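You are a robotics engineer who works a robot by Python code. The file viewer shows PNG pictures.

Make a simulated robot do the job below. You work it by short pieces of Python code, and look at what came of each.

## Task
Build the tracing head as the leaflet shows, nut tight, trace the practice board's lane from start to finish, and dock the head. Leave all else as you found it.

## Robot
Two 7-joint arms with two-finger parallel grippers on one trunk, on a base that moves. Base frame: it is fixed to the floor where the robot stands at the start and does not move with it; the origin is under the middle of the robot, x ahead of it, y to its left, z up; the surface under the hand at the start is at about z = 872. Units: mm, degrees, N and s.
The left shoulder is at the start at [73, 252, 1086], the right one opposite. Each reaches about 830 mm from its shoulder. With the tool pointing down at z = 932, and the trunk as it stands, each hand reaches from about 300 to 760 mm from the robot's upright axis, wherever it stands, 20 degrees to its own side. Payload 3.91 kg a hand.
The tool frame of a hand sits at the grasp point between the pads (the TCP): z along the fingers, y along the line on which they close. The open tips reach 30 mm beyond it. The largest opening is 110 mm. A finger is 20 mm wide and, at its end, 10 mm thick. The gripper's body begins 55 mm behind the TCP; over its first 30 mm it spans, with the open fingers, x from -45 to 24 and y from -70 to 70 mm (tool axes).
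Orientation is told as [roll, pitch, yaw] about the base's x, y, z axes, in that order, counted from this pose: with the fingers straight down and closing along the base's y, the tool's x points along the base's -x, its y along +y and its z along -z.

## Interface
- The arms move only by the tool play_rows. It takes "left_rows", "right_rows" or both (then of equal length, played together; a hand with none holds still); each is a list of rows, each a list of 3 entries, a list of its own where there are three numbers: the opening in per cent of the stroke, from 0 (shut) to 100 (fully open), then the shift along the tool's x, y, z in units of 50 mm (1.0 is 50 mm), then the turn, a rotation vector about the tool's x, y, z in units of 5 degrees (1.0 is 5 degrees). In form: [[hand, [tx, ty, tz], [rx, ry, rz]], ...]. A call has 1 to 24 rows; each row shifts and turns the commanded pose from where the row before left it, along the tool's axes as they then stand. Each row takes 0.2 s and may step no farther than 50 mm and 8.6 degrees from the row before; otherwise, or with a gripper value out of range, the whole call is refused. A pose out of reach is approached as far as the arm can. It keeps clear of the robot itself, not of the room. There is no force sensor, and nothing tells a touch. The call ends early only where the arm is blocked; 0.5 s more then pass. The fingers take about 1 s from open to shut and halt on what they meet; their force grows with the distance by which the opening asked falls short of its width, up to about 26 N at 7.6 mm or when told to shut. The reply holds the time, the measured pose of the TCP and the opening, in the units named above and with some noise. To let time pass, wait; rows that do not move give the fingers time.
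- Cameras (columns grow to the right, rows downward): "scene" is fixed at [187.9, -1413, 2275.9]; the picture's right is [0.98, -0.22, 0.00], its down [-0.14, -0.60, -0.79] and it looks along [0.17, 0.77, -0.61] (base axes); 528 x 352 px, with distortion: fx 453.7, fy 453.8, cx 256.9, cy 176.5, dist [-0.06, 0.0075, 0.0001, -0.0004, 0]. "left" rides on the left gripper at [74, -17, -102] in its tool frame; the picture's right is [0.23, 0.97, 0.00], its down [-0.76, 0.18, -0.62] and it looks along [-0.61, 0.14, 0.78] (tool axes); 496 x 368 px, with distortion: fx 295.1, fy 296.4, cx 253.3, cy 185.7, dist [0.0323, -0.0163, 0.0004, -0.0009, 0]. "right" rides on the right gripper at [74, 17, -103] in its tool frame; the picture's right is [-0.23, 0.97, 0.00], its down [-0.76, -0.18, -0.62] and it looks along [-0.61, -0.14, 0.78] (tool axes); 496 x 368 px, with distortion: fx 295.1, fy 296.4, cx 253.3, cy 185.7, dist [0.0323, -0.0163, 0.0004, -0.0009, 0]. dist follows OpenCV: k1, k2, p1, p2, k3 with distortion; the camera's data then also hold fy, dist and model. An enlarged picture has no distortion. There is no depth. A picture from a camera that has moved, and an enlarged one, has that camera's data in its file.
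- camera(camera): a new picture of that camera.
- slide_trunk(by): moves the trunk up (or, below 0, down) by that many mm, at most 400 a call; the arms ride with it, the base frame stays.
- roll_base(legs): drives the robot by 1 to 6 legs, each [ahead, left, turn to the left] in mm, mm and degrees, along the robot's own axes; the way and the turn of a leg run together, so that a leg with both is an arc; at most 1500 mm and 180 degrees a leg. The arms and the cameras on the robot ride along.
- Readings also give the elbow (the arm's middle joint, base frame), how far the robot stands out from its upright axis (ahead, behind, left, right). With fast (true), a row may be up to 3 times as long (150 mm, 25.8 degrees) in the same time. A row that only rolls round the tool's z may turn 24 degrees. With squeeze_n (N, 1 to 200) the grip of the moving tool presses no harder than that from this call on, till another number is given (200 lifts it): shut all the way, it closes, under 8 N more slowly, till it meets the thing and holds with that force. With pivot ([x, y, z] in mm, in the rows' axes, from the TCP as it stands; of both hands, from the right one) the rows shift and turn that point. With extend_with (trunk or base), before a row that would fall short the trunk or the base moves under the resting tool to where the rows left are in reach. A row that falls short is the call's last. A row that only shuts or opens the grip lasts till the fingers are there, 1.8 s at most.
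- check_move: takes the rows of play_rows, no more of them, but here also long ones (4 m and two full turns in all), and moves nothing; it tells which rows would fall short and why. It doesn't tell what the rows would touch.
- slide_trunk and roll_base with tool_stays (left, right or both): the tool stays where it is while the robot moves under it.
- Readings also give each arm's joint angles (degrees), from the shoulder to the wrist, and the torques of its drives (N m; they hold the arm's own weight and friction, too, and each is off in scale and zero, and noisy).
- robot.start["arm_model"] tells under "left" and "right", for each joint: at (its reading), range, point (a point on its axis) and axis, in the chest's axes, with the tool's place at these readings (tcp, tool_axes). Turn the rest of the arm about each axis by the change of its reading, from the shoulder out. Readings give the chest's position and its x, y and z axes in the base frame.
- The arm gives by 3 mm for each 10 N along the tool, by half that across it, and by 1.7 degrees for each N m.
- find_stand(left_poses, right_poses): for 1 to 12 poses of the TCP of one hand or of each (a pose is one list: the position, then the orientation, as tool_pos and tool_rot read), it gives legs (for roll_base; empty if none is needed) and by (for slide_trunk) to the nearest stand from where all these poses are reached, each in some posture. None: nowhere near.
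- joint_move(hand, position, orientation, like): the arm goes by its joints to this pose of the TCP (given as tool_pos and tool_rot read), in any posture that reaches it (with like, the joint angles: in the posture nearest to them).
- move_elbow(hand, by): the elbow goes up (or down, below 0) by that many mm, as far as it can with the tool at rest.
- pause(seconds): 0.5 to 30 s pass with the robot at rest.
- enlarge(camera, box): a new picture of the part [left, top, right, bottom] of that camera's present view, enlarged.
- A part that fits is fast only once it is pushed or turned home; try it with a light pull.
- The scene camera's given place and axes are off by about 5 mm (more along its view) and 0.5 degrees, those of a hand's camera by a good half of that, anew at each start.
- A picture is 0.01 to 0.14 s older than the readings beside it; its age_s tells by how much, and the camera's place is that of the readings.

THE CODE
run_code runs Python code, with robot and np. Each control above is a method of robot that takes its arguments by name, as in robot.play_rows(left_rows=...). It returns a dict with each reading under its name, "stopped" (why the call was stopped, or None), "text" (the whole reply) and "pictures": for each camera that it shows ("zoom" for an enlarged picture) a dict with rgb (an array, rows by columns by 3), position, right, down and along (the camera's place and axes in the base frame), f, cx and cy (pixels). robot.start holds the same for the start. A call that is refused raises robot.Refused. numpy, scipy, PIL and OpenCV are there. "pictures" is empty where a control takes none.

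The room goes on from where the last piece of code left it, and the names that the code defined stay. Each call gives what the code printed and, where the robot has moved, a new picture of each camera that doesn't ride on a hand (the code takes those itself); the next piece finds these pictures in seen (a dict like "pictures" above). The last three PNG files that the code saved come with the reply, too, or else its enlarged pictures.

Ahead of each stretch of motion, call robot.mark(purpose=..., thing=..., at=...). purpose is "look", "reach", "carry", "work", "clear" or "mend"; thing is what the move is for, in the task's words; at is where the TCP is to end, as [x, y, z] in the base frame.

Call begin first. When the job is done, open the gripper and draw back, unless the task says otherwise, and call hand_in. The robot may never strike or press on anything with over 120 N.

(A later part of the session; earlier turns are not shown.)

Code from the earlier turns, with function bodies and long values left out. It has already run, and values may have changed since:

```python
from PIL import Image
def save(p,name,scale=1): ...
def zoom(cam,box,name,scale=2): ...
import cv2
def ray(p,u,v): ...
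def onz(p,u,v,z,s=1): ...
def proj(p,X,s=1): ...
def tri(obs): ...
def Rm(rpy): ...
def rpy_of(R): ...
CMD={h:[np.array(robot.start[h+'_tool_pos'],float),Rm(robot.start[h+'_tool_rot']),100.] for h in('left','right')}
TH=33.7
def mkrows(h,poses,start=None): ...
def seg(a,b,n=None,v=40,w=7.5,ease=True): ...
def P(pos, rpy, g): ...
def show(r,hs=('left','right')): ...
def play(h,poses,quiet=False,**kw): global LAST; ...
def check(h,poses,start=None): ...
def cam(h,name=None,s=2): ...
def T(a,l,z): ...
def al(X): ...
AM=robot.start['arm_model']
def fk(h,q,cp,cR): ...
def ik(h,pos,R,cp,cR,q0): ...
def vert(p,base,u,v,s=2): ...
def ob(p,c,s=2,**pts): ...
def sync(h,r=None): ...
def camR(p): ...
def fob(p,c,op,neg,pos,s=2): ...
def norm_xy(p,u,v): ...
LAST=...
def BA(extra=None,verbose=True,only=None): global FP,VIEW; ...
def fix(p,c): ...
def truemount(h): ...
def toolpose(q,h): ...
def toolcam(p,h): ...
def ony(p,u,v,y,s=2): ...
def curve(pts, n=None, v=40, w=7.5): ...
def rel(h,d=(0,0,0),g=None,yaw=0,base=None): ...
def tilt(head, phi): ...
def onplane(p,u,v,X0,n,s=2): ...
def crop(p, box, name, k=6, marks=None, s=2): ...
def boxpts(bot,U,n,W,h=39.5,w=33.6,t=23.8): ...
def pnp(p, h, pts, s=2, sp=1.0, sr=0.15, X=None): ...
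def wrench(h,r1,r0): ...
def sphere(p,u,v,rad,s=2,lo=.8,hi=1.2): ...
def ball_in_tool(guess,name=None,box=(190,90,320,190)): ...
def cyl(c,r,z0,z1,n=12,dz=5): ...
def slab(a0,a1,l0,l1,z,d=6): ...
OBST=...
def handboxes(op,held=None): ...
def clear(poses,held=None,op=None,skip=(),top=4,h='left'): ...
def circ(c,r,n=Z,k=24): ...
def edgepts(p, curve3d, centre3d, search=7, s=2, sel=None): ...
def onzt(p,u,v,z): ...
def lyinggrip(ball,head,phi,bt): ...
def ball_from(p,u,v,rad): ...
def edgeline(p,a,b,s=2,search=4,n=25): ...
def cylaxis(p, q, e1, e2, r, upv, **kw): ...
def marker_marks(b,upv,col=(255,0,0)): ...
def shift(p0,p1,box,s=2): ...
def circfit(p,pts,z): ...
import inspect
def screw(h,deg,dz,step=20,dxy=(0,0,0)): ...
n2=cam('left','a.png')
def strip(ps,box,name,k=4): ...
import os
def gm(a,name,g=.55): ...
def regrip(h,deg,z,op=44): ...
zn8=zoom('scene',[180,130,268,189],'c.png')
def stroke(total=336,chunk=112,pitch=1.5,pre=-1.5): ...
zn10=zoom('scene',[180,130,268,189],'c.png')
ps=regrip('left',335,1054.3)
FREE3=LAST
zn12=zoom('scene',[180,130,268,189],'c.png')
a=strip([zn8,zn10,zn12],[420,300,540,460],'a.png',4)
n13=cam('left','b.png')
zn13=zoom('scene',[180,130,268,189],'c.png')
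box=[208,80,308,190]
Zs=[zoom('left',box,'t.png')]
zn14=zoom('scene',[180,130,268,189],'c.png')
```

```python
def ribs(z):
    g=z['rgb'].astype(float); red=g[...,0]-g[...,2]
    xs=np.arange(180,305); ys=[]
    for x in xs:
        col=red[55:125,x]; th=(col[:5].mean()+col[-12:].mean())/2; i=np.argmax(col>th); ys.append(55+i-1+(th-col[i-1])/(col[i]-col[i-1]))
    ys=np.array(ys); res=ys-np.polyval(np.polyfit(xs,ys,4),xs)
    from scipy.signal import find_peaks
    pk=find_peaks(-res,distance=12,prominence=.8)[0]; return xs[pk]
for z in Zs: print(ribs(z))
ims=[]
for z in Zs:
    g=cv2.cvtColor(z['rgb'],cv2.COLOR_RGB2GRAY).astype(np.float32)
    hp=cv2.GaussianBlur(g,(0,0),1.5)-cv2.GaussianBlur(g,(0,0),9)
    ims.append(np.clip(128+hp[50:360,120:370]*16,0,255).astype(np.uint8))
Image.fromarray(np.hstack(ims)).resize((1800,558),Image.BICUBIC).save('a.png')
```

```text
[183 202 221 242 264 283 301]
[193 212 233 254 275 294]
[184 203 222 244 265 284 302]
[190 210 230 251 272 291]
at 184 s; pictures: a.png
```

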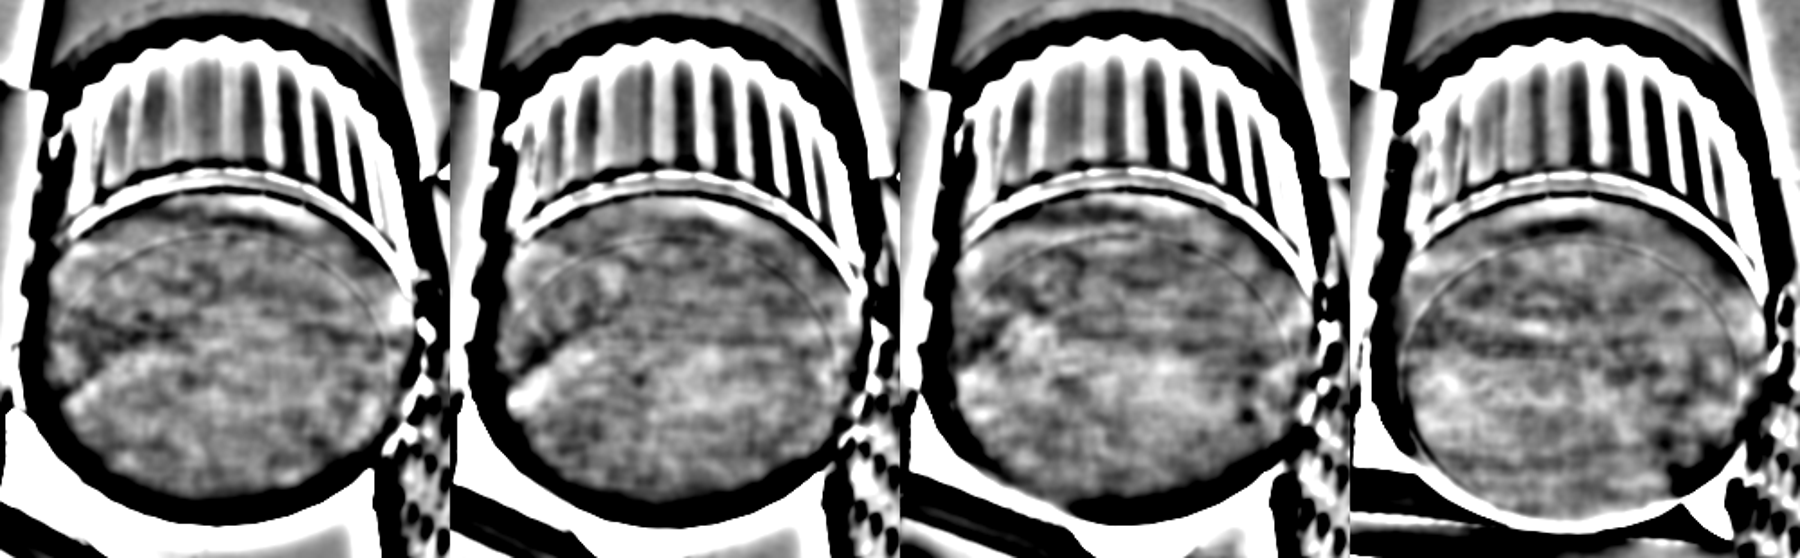

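```python
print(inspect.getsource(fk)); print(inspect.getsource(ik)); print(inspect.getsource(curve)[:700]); print(list(OBST.keys()))
r0=cam('right','a.png'); zb=zoom('scene',[225,180,345,275],'b.png'); l0=cam('left','c.png')
```

```text
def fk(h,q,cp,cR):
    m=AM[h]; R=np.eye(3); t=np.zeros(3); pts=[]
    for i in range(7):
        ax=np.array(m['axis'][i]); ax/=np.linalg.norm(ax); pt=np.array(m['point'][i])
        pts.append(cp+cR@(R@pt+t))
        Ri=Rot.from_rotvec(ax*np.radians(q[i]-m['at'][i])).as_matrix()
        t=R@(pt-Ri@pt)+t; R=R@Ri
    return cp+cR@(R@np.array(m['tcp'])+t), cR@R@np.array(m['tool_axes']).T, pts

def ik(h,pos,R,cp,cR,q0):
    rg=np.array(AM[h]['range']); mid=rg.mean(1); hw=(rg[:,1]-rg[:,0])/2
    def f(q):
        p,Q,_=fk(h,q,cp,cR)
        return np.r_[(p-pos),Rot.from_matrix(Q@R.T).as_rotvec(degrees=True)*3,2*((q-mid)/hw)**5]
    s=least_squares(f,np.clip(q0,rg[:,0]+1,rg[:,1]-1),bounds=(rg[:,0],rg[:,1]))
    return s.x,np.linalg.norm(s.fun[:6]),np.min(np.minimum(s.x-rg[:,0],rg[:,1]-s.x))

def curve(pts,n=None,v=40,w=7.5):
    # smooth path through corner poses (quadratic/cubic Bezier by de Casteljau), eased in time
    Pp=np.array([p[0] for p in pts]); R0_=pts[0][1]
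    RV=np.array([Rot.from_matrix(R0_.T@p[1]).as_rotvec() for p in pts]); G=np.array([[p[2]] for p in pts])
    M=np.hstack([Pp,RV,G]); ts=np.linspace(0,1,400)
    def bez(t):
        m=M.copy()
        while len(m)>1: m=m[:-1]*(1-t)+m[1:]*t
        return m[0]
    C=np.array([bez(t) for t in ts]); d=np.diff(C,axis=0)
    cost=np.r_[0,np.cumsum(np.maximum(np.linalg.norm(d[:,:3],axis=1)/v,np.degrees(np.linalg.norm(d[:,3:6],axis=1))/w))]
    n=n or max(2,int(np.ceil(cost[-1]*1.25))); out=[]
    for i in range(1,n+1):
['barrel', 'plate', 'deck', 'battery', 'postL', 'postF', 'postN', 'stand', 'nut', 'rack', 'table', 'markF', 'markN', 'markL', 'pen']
at 184 s; pictures: a.png, b.png, c.png
```

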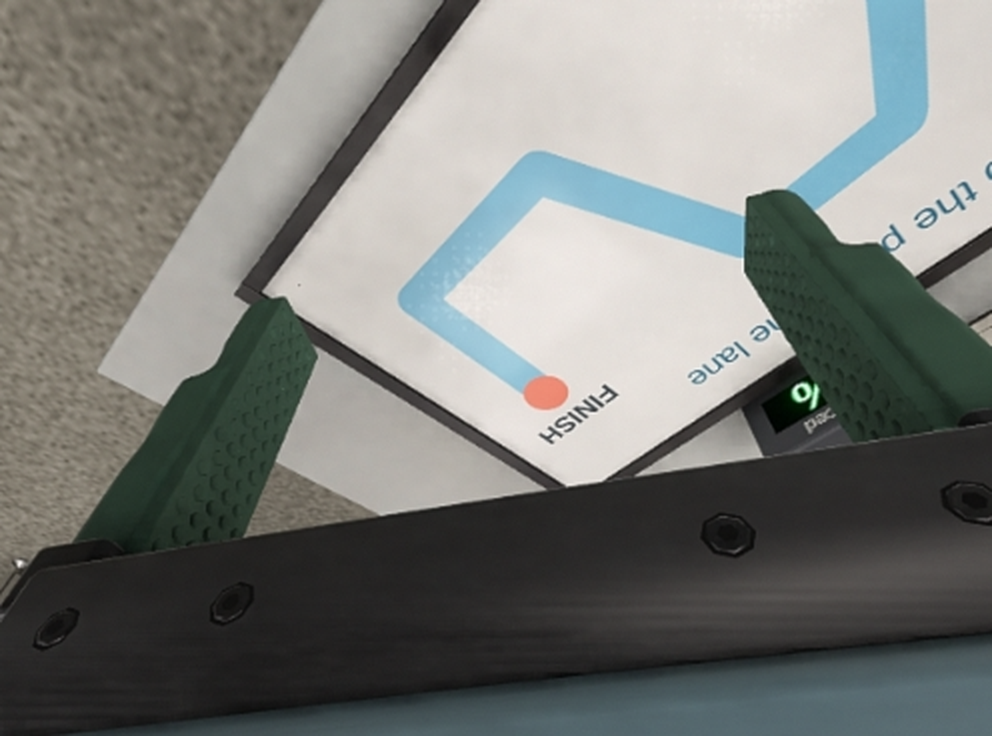

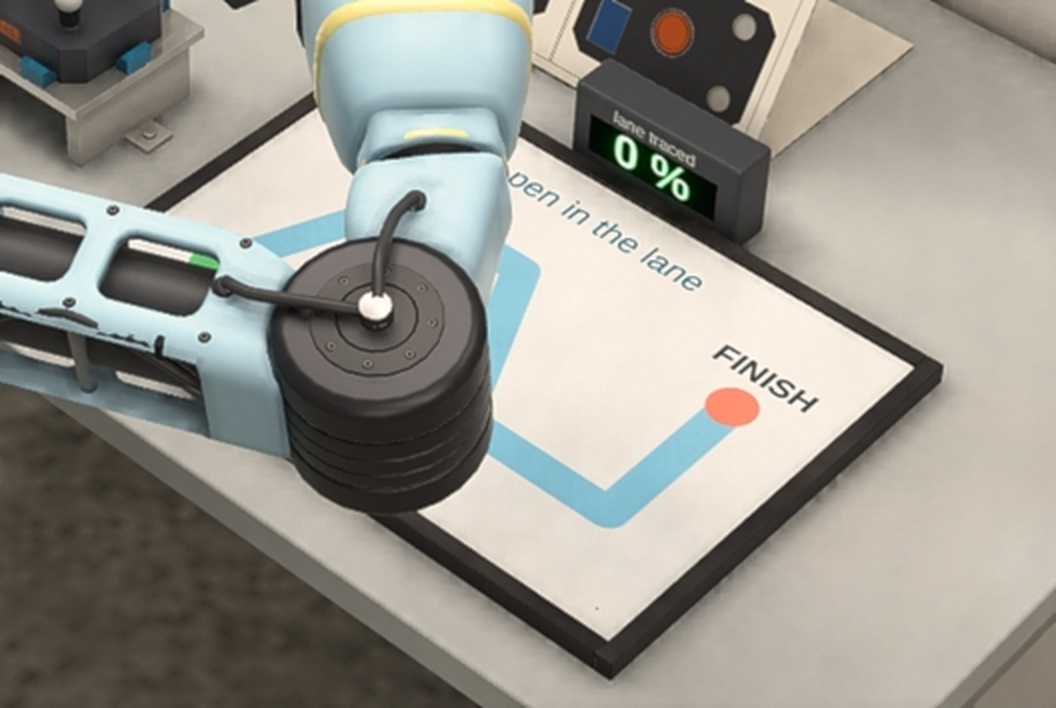

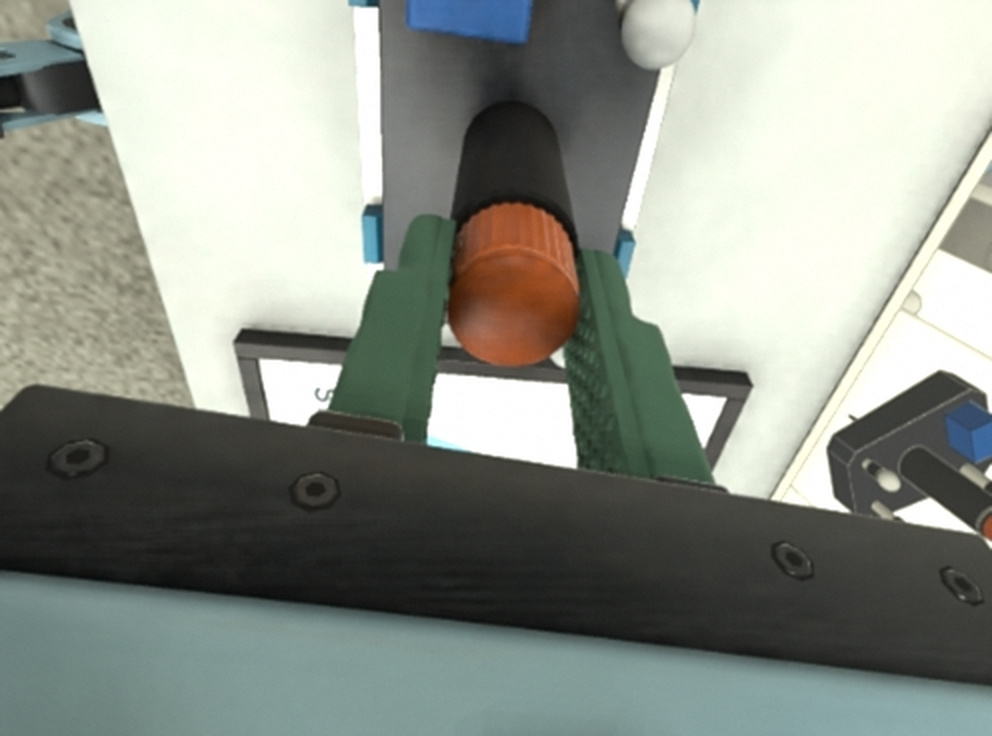

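```python
def blob(p,kind):
    g=p['rgb'].astype(float); R_,G_,B_=g[...,0],g[...,1],g[...,2]
    m=((R_-G_>60)&(R_>200)&(B_>80)) if kind=='red' else ((G_-R_>40)&(G_-B_>40)&(G_>170))
    n,lab,st,cen=cv2.connectedComponentsWithStats(m.astype(np.uint8)); i=1+np.argmax(st[1:,4]); return (cen[i]+.5)*2-.5,st[i,4]
fz,_=blob(zb,'red'); fr,_=blob(r0,'red'); print(fz,fr)
X,e=tri([(fix(zb,'scene'),*fz,2),(fix(r0,'right'),*fr,2)]); print('finish',al(X),e)
s2_,_=blob(n2,'green'); s13_,_=blob(n13,'green'); print(s2_,s13_)
X,e=tri([(fix(n2,'left'),*s2_,2),(fix(n13,'left'),*s13_,2)]); print('start',al(X),e)
for z in (866,869,872):
    print(z,al(onz(fix(zb,'scene'),*fz,z,2)),al(onz(fix(r0,'right'),*fr,z,2)),al(onz(fix(n2,'left'),*s2_,z,2)),al(onz(fix(n13,'left'),*s13_,z,2)))
def ortho(p,z,a0=320,a1=700,l0=-600,l1=-80,k=2):
    aa,ll=np.meshgrid(np.arange(a1,a0,-1/k),np.arange(l1,l0,-1/k),indexing='ij')
    Av,Lv=T(1,0,0),T(0,1,0); X=aa[...,None]*Av+ll[...,None]*Lv+np.array([0,0,z])
    Y=X.reshape(-1,3); uv=proj(p,Y,1).astype(np.float32); bad=((Y-p['position'])@p['along']<0.55*np.linalg.norm(Y-p['position'],axis=1)); uv[bad]=-9
    uv=uv.reshape(aa.shape+(2,))
    return cv2.remap(p['rgb'],uv[...,0],uv[...,1],cv2.INTER_CUBIC)
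o1=ortho(fix(zb,'scene'),869); o2=ortho(fix(r0,'right'),869); o3=ortho(fix(n2,'left'),869)
Image.fromarray(o1).save('a.png'); Image.fromarray(o2).save('b.png'); Image.fromarray(o3).save('c.png')
```

```text
[732.4 406.2] [545.8 392.7]
finish [ 551.6 -491.4  869.2] [0.2, 0.2]
[513.9 439. ] [205.3 345.7]
start [ 420.  -191.3  866. ] [0.01, 0.01]
866 [ 554.6 -489.6  866. ] [ 553.5 -493.2  866. ] [ 420.  -191.3  866. ] [ 420.  -191.3  866. ]
869 [ 552.  -491.2  869. ] [ 551.5 -491.5  869. ] [ 420.8 -188.3  869. ] [ 420.1 -188.4  869. ]
872 [ 549.5 -492.9  872. ] [ 549.5 -489.8  872. ] [ 421.6 -185.4  872. ] [ 420.3 -185.5  872. ]
at 184 s; pictures: a.png, b.png, c.png
```

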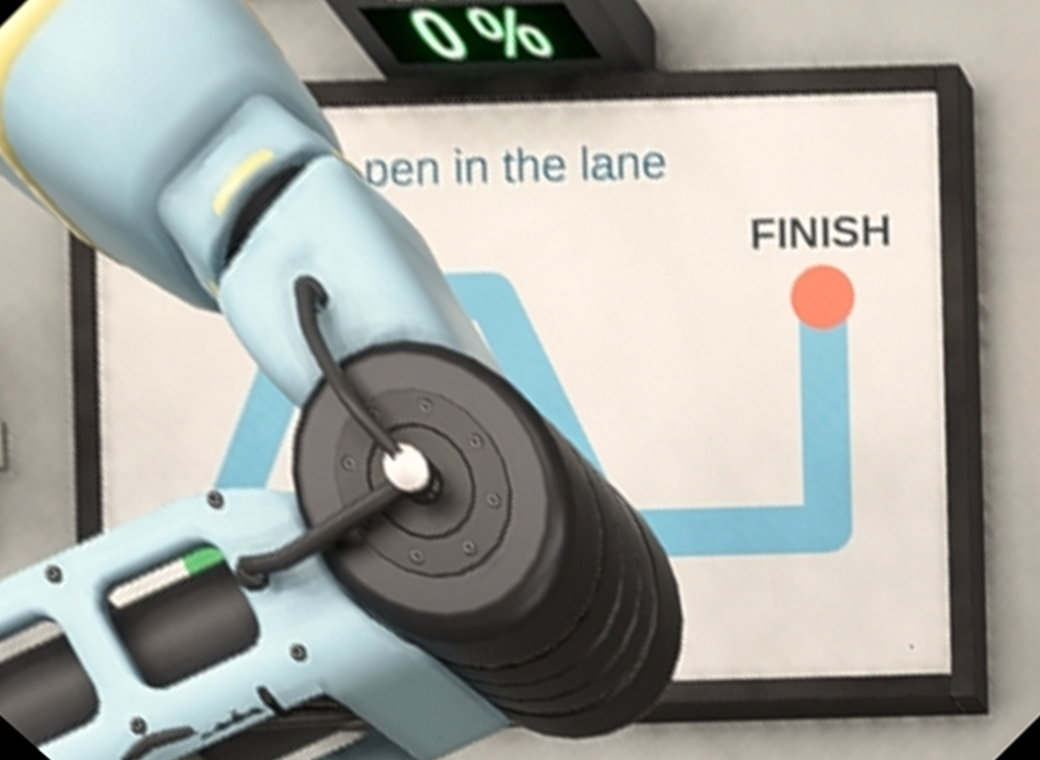

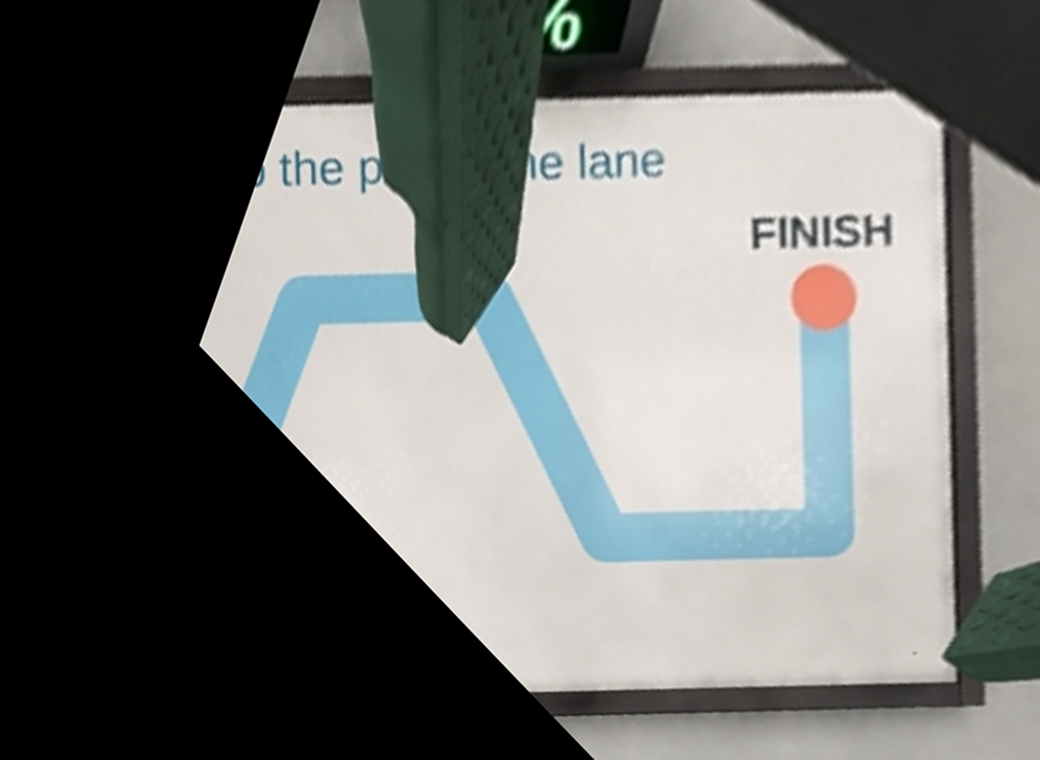

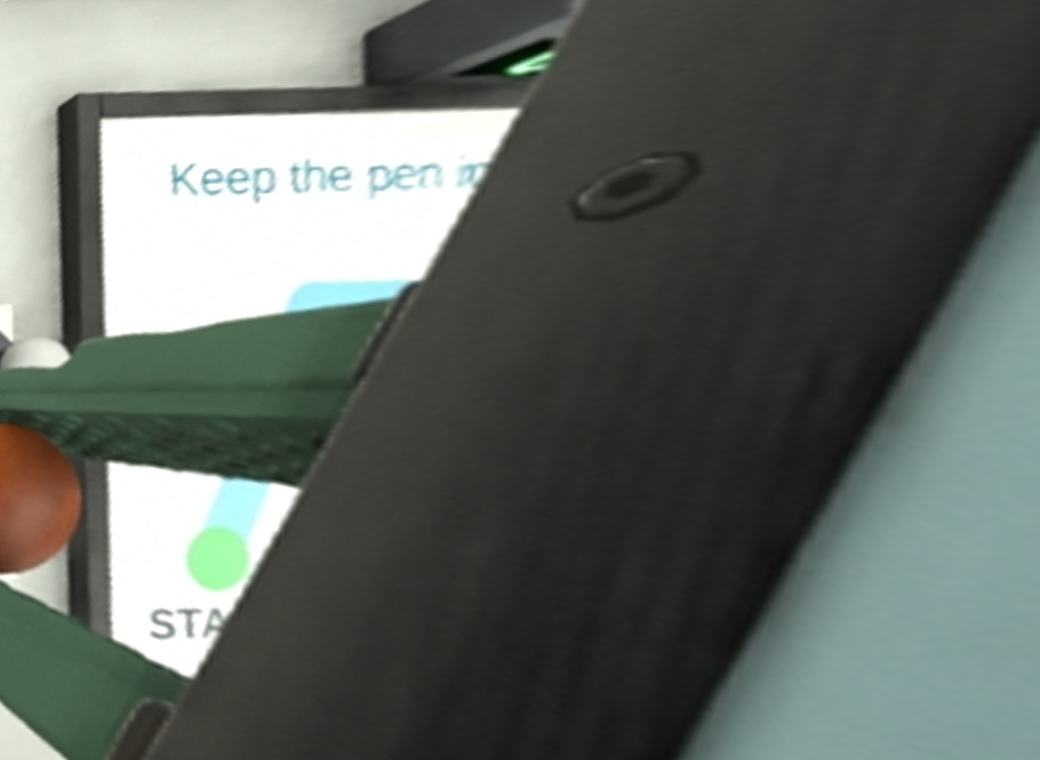

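```python
cp=np.array(LAST['chest position']); cR=np.array(LAST['chest axes']).T
print(AM['right']['range'])
LANE=[(421,-187),(549,-230),(551,-328),(433,-384),(435,-494),(551,-491)]
for yaw in (TH-90,TH,TH+90):
    q=np.array(LAST['right_joint angles'],float); R=Rm([0,0,yaw]); print('yaw',yaw)
    for (a,l,z) in [(482,29,1090),(482,29,1000)]+[(a,l,1002) for a,l in LANE]:
        q,e,m=ik('right',T(a,l,z),R,cp,cR,q); print('  ',a,l,np.round(q),round(e,1),round(m),np.round(al(fk('right',q,cp,cR)[2][3])))
b=CMD['left']
o1=[b[0].copy(),b[1],52/1.1]
Robs=tilt(TH+100+180,-30)
obs=P(T(405,285,1005),Robs,100)
psL=[o1]+curve([o1,rel('left',(0,0,45),g=60,base=o1),P(T(440,200,1085),Robs,100),obs])
check('left',psL); clear(psL[1:],skip=('nut','pen'),top=5); print(len(psL),rpy_of(Robs))
```

```text
[[-66.0, 170.0], [-23.0, 147.0], [-147.0, 147.0], [2.0, 144.0], [-164.0, 164.0], [-115.0, 115.0], [-172.0, 172.0]]
yaw -56.3
   482 29 [ 123.    6. -102.   80.  -72.   83.  -18.] 0.0 29 [ 359. -253. 1306.]
   482 29 [ 111.    6. -101.   81.  -84.   80.  -16.] 0.0 29 [ 371. -255. 1238.]
   421 -187 [ 113.   45. -102.  116.  -90.   82.  -19.] 0.0 28 [ 294. -465. 1237.]
   549 -230 [ 111.   38. -101.   85.  -86.   82.  -43.] 0.0 33 [ 319. -432. 1232.]
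   551 -328 [ 111.   48. -100.   83.  -87.   83.  -55.] 0.0 32 [ 283. -478. 1228.]
   433 -384 [109.  71. -97. 110. -91.  85. -51.] 0.0 30 [ 178. -555. 1219.]
   435 -494 [106.  78. -94.  98. -91.  86. -70.] 0.0 29 [ 137. -571. 1214.]
   551 -491 [109.  57. -98.  67. -86.  84. -80.] 0.0 31 [ 245. -514. 1220.]
yaw 33.7
   482 29 [ 123.    6. -102.   80.  -72.   84. -108.] 0.0 29 [ 360. -253. 1305.]
   482 29 [ 111.    6. -101.   81.  -84.   80. -106.] 0.0 29 [ 371. -255. 1238.]
   421 -187 [ 113.   45. -101.  116.  -90.   82. -109.] 0.0 28 [ 294. -465. 1237.]
   549 -230 [ 111.   38. -100.   85.  -86.   82. -133.] 0.0 33 [ 319. -432. 1231.]
   551 -328 [ 110.   48.  -99.   83.  -87.   83. -145.] 0.0 27 [ 283. -478. 1226.]
   433 -384 [ 109.   71.  -97.  110.  -91.   85. -141.] 0.0 30 [ 178. -555. 1219.]
   435 -494 [ 107.   78.  -94.   98.  -91.   86. -160.] 0.0 12 [ 137. -571. 1215.]
   551 -491 [ 107.   57.  -95.   67.  -88.   85. -170.] 0.1 2 [ 244. -514. 1216.]
yaw 123.7
   482 29 [ 116.    9.  -91.   93.  -90.   89. -172.] 55.3 0 [ 367. -274. 1269.]
   482 29 [ 119.    7. -110.   94.  -90.   70. -172.] 49.1 0 [ 366. -260. 1277.]
   421 -187 [ 148.   24. -147.  127.  -94.   42. -172.] 47.4 0 [ 289. -371. 1402.]
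   549 -230 [ 141.   27. -147.  110. -103.   42. -172.] 89.2 0 [ 306. -384. 1366.]
   551 -328 [ 139.   40. -147.  111. -114.   48. -172.] 109.9 0 [ 277. -451. 1338.]
   433 -384 [ 143.   55. -147.  129. -115.   66. -172.] 108.3 0 [ 220. -512. 1319.]
   435 -494 [ 140.   65. -147.  123. -126.   72. -172.] 153.1 0 [ 181. -547. 1280.]
   551 -491 [ 135.   58. -147.  105. -133.   49. -172.] 155.2 0 [ 220. -524. 1284.]
every row is in reach
[(('barrel', 'f+'), (17.6, 0)), (('barrel', 'f-'), (26.6, 0)), (('barrel', 'F+'), (36.2, 0)), (('barrel', 'F-'), (41.3, 0)), (('markL', 'f+'), (51.3, 0))] of 10
11 [ -0.  -30.  -46.3]
at 184 s; pictures: scene
```

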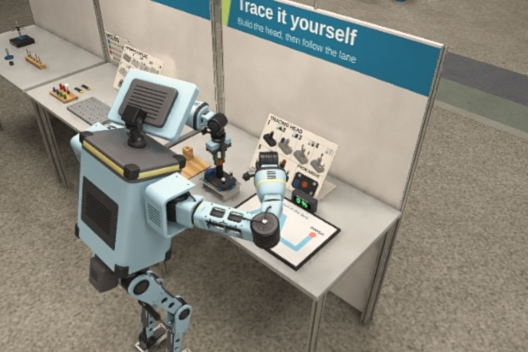

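```python
th=np.linspace(0,2*np.pi,36,endpoint=False)
OBST['nut']=np.array([T(482+15*np.cos(t),29.4+15*np.sin(t),z) for t in th for z in np.arange(1019,1046,3)])
dense=[x for a_,b_ in zip(psL[:-1],psL[1:]) for x in seg(a_,b_,n=4,ease=False)]
clear(dense,skip=('pen',),top=4)
robot.mark(purpose='clear',thing='nut',at=obs[0].tolist())
r=play('left',psL)
l1=cam('left','a.png'); zn15=zoom('scene',[180,130,268,189],'c.png')
```

```text
[(('nut', 'f+'), (7.6, 4)), (('nut', 'F+'), (9.9, 0)), (('barrel', 'f+'), (11.8, 0)), (('nut', 'f-'), (15.1, 0))] of 40
t 186.8 stopped None
left [177.6, 462.5, 1004.9] [-0.4, -29.9, -46.6] open 100.2 | cmd [ 178.8  461.8 1005. ] [ -0.  -30.  -46.3] 
   q [102.3, 75.0, -93.1, 118.4, 105.7, -60.9, -43.5] tau [10.22, 0.18, 7.52, 0.43, 0.19, 0.27, 0.06] elbow [-191.3, 554.6, 1208.0]
at 187 s; pictures: scene, a.png, c.png
```

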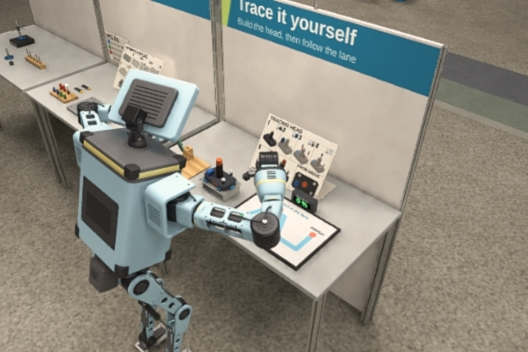

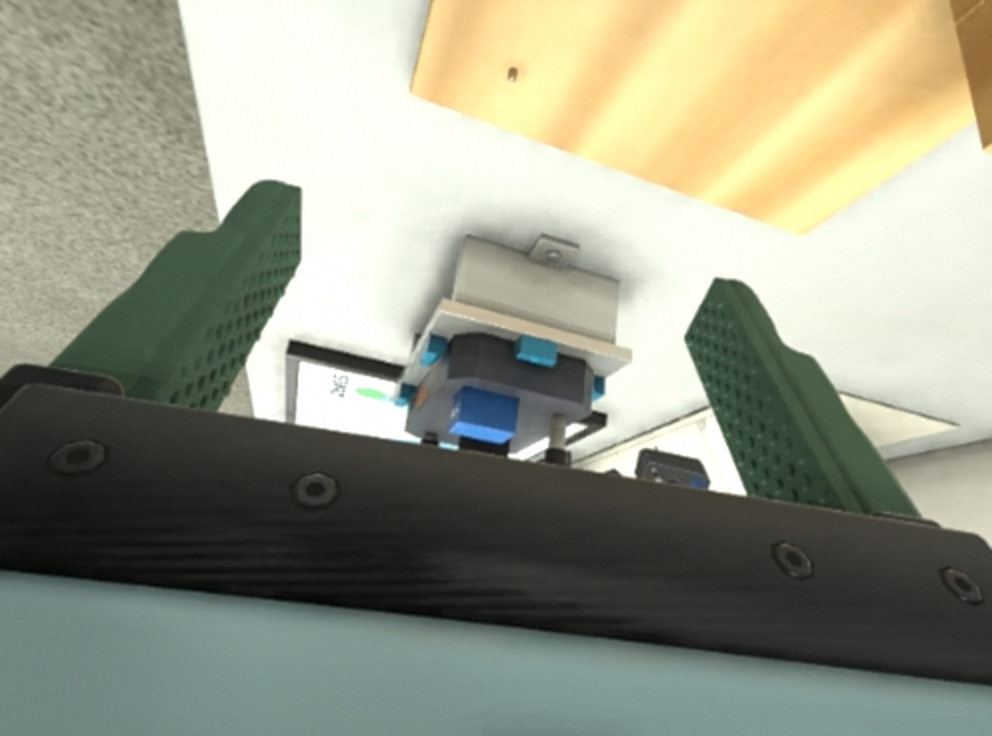

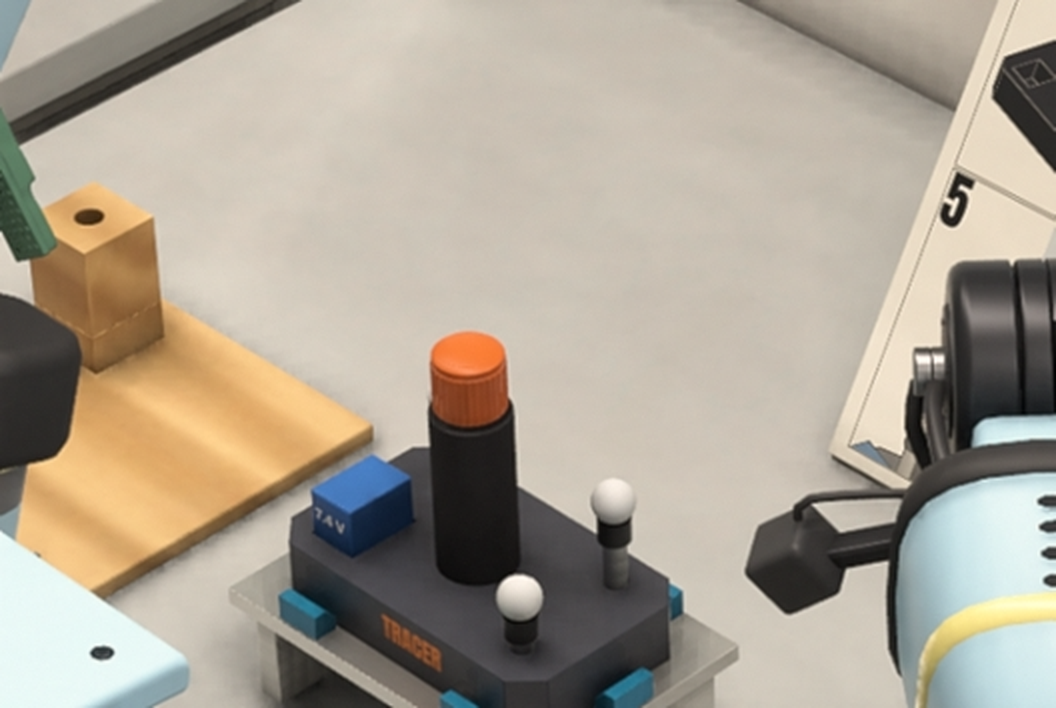

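```python
Rr=Rm([0,0,TH-90])
hov=P(T(481.5,30,1088),Rr,56)
psR=curve([CMD['right'],P(T(450,-120,1115),Rr,60),hov]); psR+= [hov]
check('right',psR); clear(psR,skip=('pen',),h='right',top=3); print(len(psR))
robot.mark(purpose='reach',thing='tracing head',at=hov[0].tolist())
r=play('right',psR)
r1=cam('right','a.png'); zb1=zoom('scene',[225,180,345,275],'b.png'); zn16=zoom('scene',[180,130,268,189],'c.png')
```

```text
every row is in reach
[(('nut', 'f+'), (19.5, 13)), (('nut', 'f-'), (20.2, 14)), (('barrel', 'f+'), (36.5, 14))] of 15
15
t 190.3 stopped None
right [386.5, 292.6, 1087.4] [-0.2, 0.0, -56.5] open 56.3 | cmd [ 383.9  292.1 1088. ] [  0.    0.  -56.3] 
   q [109.8, 6.1, -83.5, 79.4, -88.2, 97.2, -15.8] tau [18.97, -0.87, 7.02, 2.03, 0.18, -0.26, -0.34] elbow [449.7, -4.5, 1239.4]
at 190 s; pictures: scene, a.png, b.png, c.png
```

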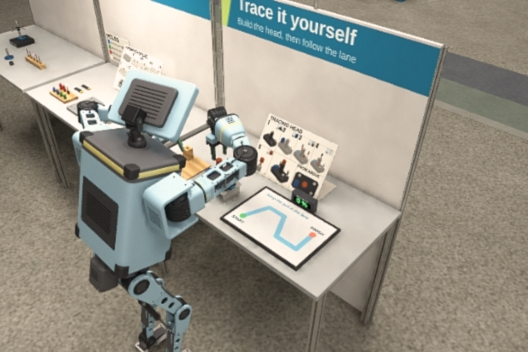

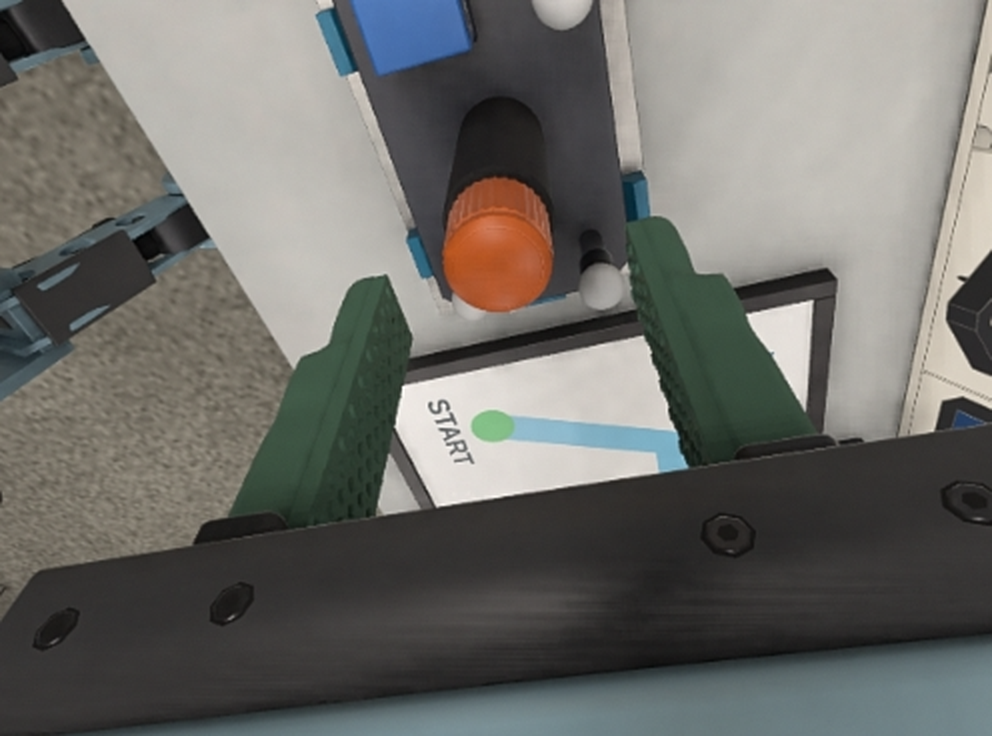

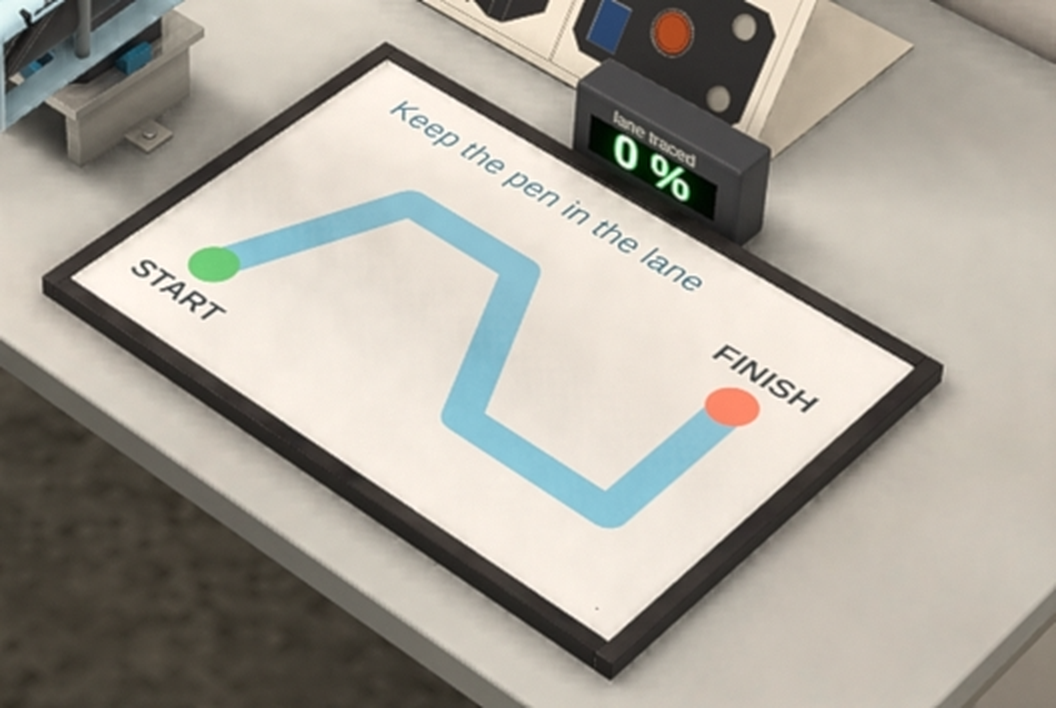

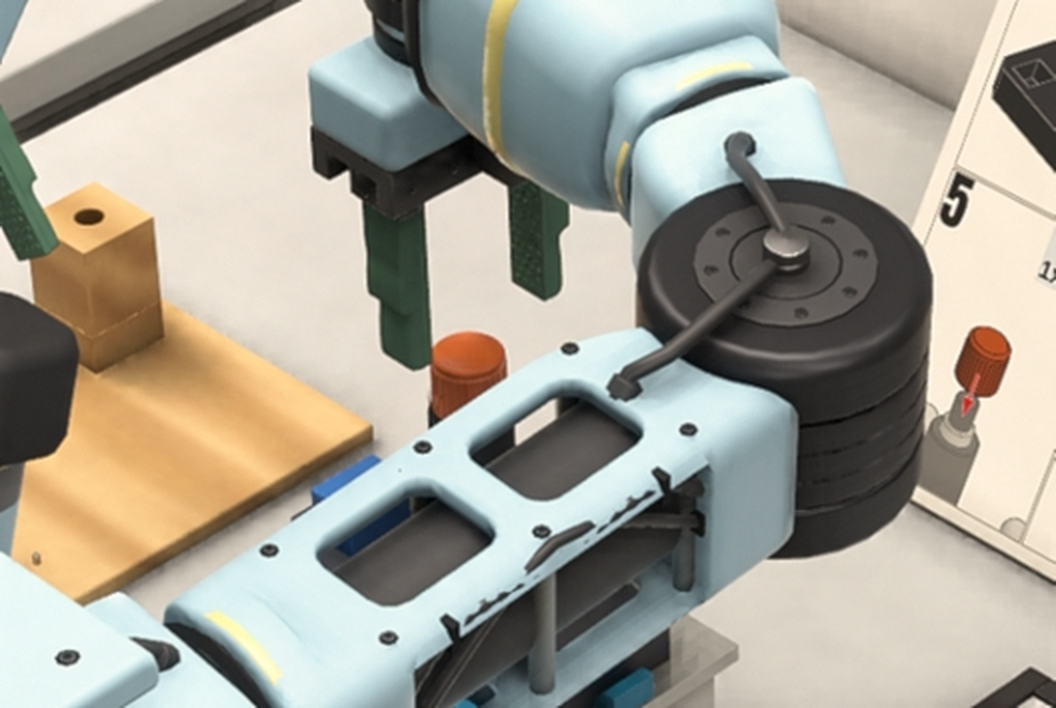

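```python
lf2=zoom('scene',[250,108,345,200],'a.png')
sg,_=blob(zb1,'green'); rg,_=blob(r1,'green')
X,e=tri([(fix(zb1,'scene'),*sg,2),(fix(r1,'right'),*rg,2)]); print('start sc+right',al(X),e)
X,e=tri([(fix(zb1,'scene'),*sg,2),(fix(n2,'left'),*s2_,2),(fix(n13,'left'),*s13_,2)]); print('start sc+left',al(X),e)
ZB=871
def lanefit(o,init,k=2,a1=700,l1=-80):
    g=o.astype(float); m=(g[...,2]-g[...,0]>35)&(g[...,2]>150)
    m=cv2.morphologyEx(m.astype(np.uint8),cv2.MORPH_OPEN,np.ones((13,13),np.uint8))>0
    ii,jj=np.nonzero(m); pts=np.c_[a1-ii/k,l1-jj/k]; V=np.array(init,float); lines=[]
    for p,q in zip(V[:-1],V[1:]):
        u=(q-p)/np.linalg.norm(q-p); n=np.array([-u[1],u[0]]); s=(pts-p)@u; d=(pts-p)@n; Ln=np.linalg.norm(q-p)
        sel=(s>24)&(s<Ln-24)&(abs(d)<20); c=np.polyfit(s[sel],d[sel],1); lines.append((p+n*c[1],u+n*c[0])); print('width',round(sel.sum()/k/k/(Ln-48),1),end=' ')
    out=[]
    for (p,u),(q,v) in zip(lines[:-1],lines[1:]):
        t=np.linalg.solve(np.c_[u,-v],q-p); out.append(p+u*t[0])
    return np.array(out)
o=ortho(fix(zb1,'scene'),ZB); Cn=lanefit(o,LANE)
LANE2=np.array([al(onz(fix(zb1,'scene'),*sg,ZB,2))[:2],*Cn,al(onz(fix(zb1,'scene'),*blob(zb1,'red')[0],ZB,2))[:2]]); print(LANE2)
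o=o.copy(); cv2.polylines(o,[np.round(np.c_[(-80-LANE2[:,1])*2,(700-LANE2[:,0])*2]).astype(np.int32)],False,(255,0,0),1,cv2.LINE_AA); Image.fromarray(o).save('b.png')
qr=fix(r1,'right')
marks=[(np.array([T(482+r_*np.cos(t),30+r_*np.sin(t),z) for t in th]),(0,255,0)) for r_,z in ((17,943),(17,1017),(15,1019),(15,1041))]
crop(qr,[330,60,700,340],'c.png',3,marks)
```

```text
start sc+right [ 420.1 -189.   871.6] [0.54, 0.54]
start sc+left [ 421.  -187.8  869.9] [0.87, 0.26, 0.8]
width 22.7 width 22.2 width 23.1 width 23.0 width 22.9 [[ 421.1 -188.7]
 [ 548.2 -236. ]
 [ 550.3 -326.7]
 [ 431.5 -384.8]
 [ 434.3 -494.9]
 [ 550.4 -492.4]]
at 190 s; pictures: a.png, b.png, c.png
```

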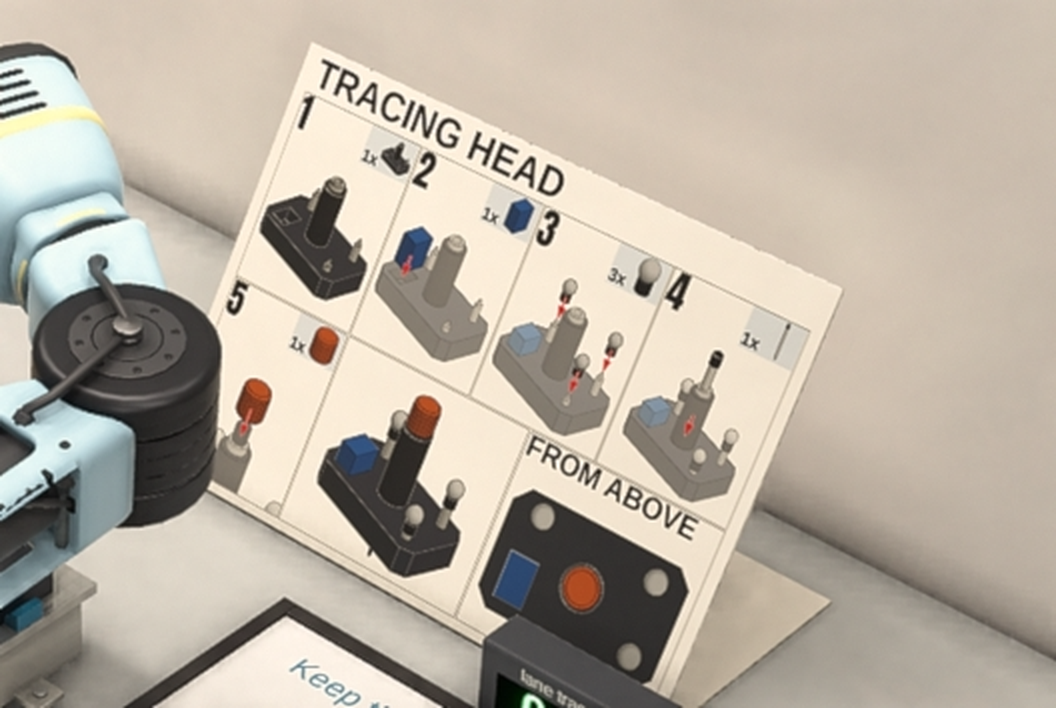

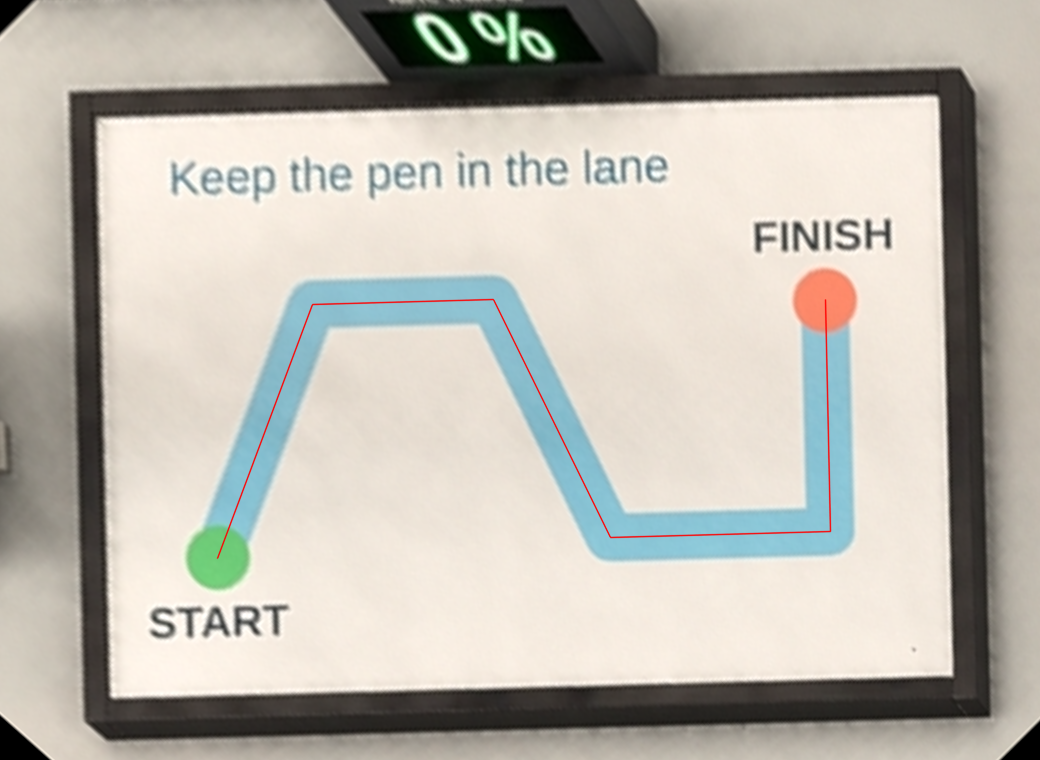

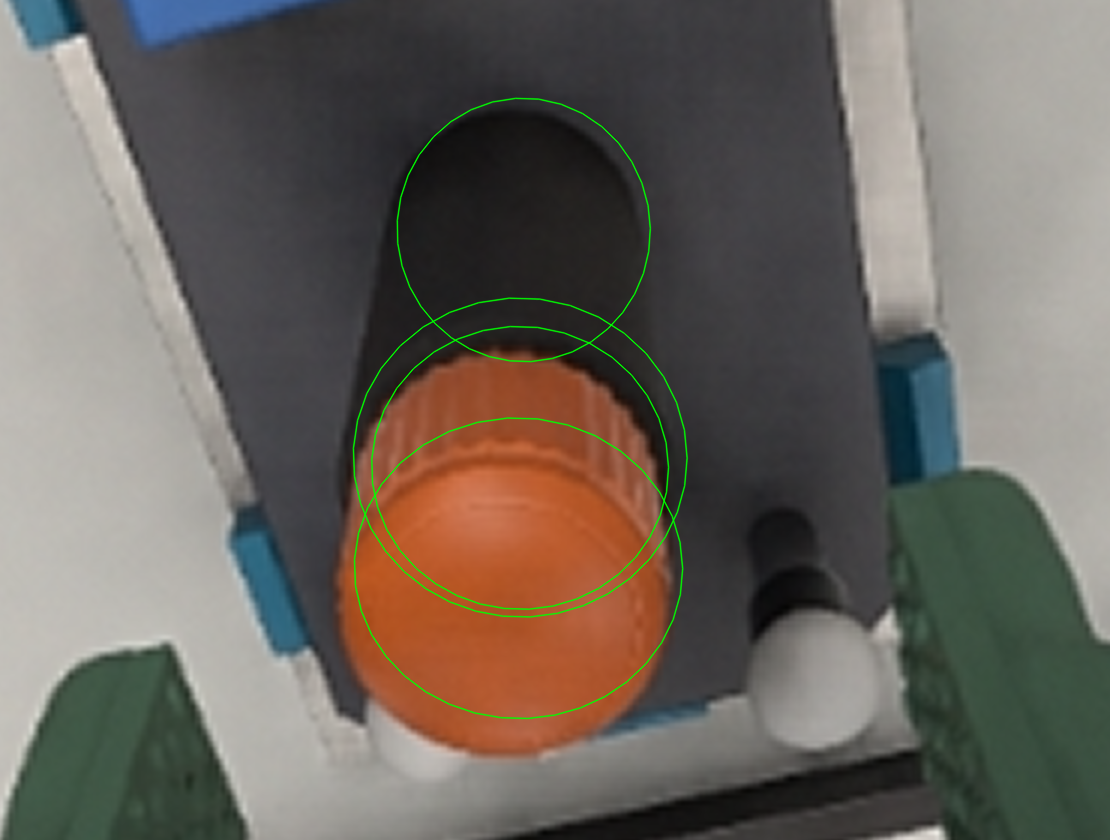

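```python
grip=P(T(480.2,29.5,998),Rr,50)
ps=seg(CMD['right'],grip,v=25)+[grip]
clear(ps,skip=('pen',),h='right',top=5)
robot.mark(purpose='reach',thing='tracing head',at=grip[0].tolist())
r=play('right',ps); FREER=LAST
r2=cam('right','a.png'); l2=zoom('left',[170,110,350,250],'b.png'); zn17=zoom('scene',[180,130,268,189],'c.png')
```

```text
[(('barrel', 'f+'), (7.2, 4)), (('barrel', 'F+'), (7.2, 4)), (('nut', 'F+'), (8.2, 4)), (('nut', 'f+'), (9.3, 2)), (('nut', 'body'), (10.0, 4))] of 6
t 192.1 stopped None
right [385.4, 291.4, 995.3] [0.1, 0.3, -56.6] open 50.1 | cmd [383.1 291.  998. ] [  0.    0.  -56.3] 
   q [101.9, 6.9, -88.8, 81.1, -94.9, 89.5, -15.3] tau [19.21, -2.64, 6.66, 2.82, 0.2, -0.21, -0.33] elbow [452.4, -9.1, 1188.8]
at 192 s; pictures: scene, a.png, b.png, c.png
```

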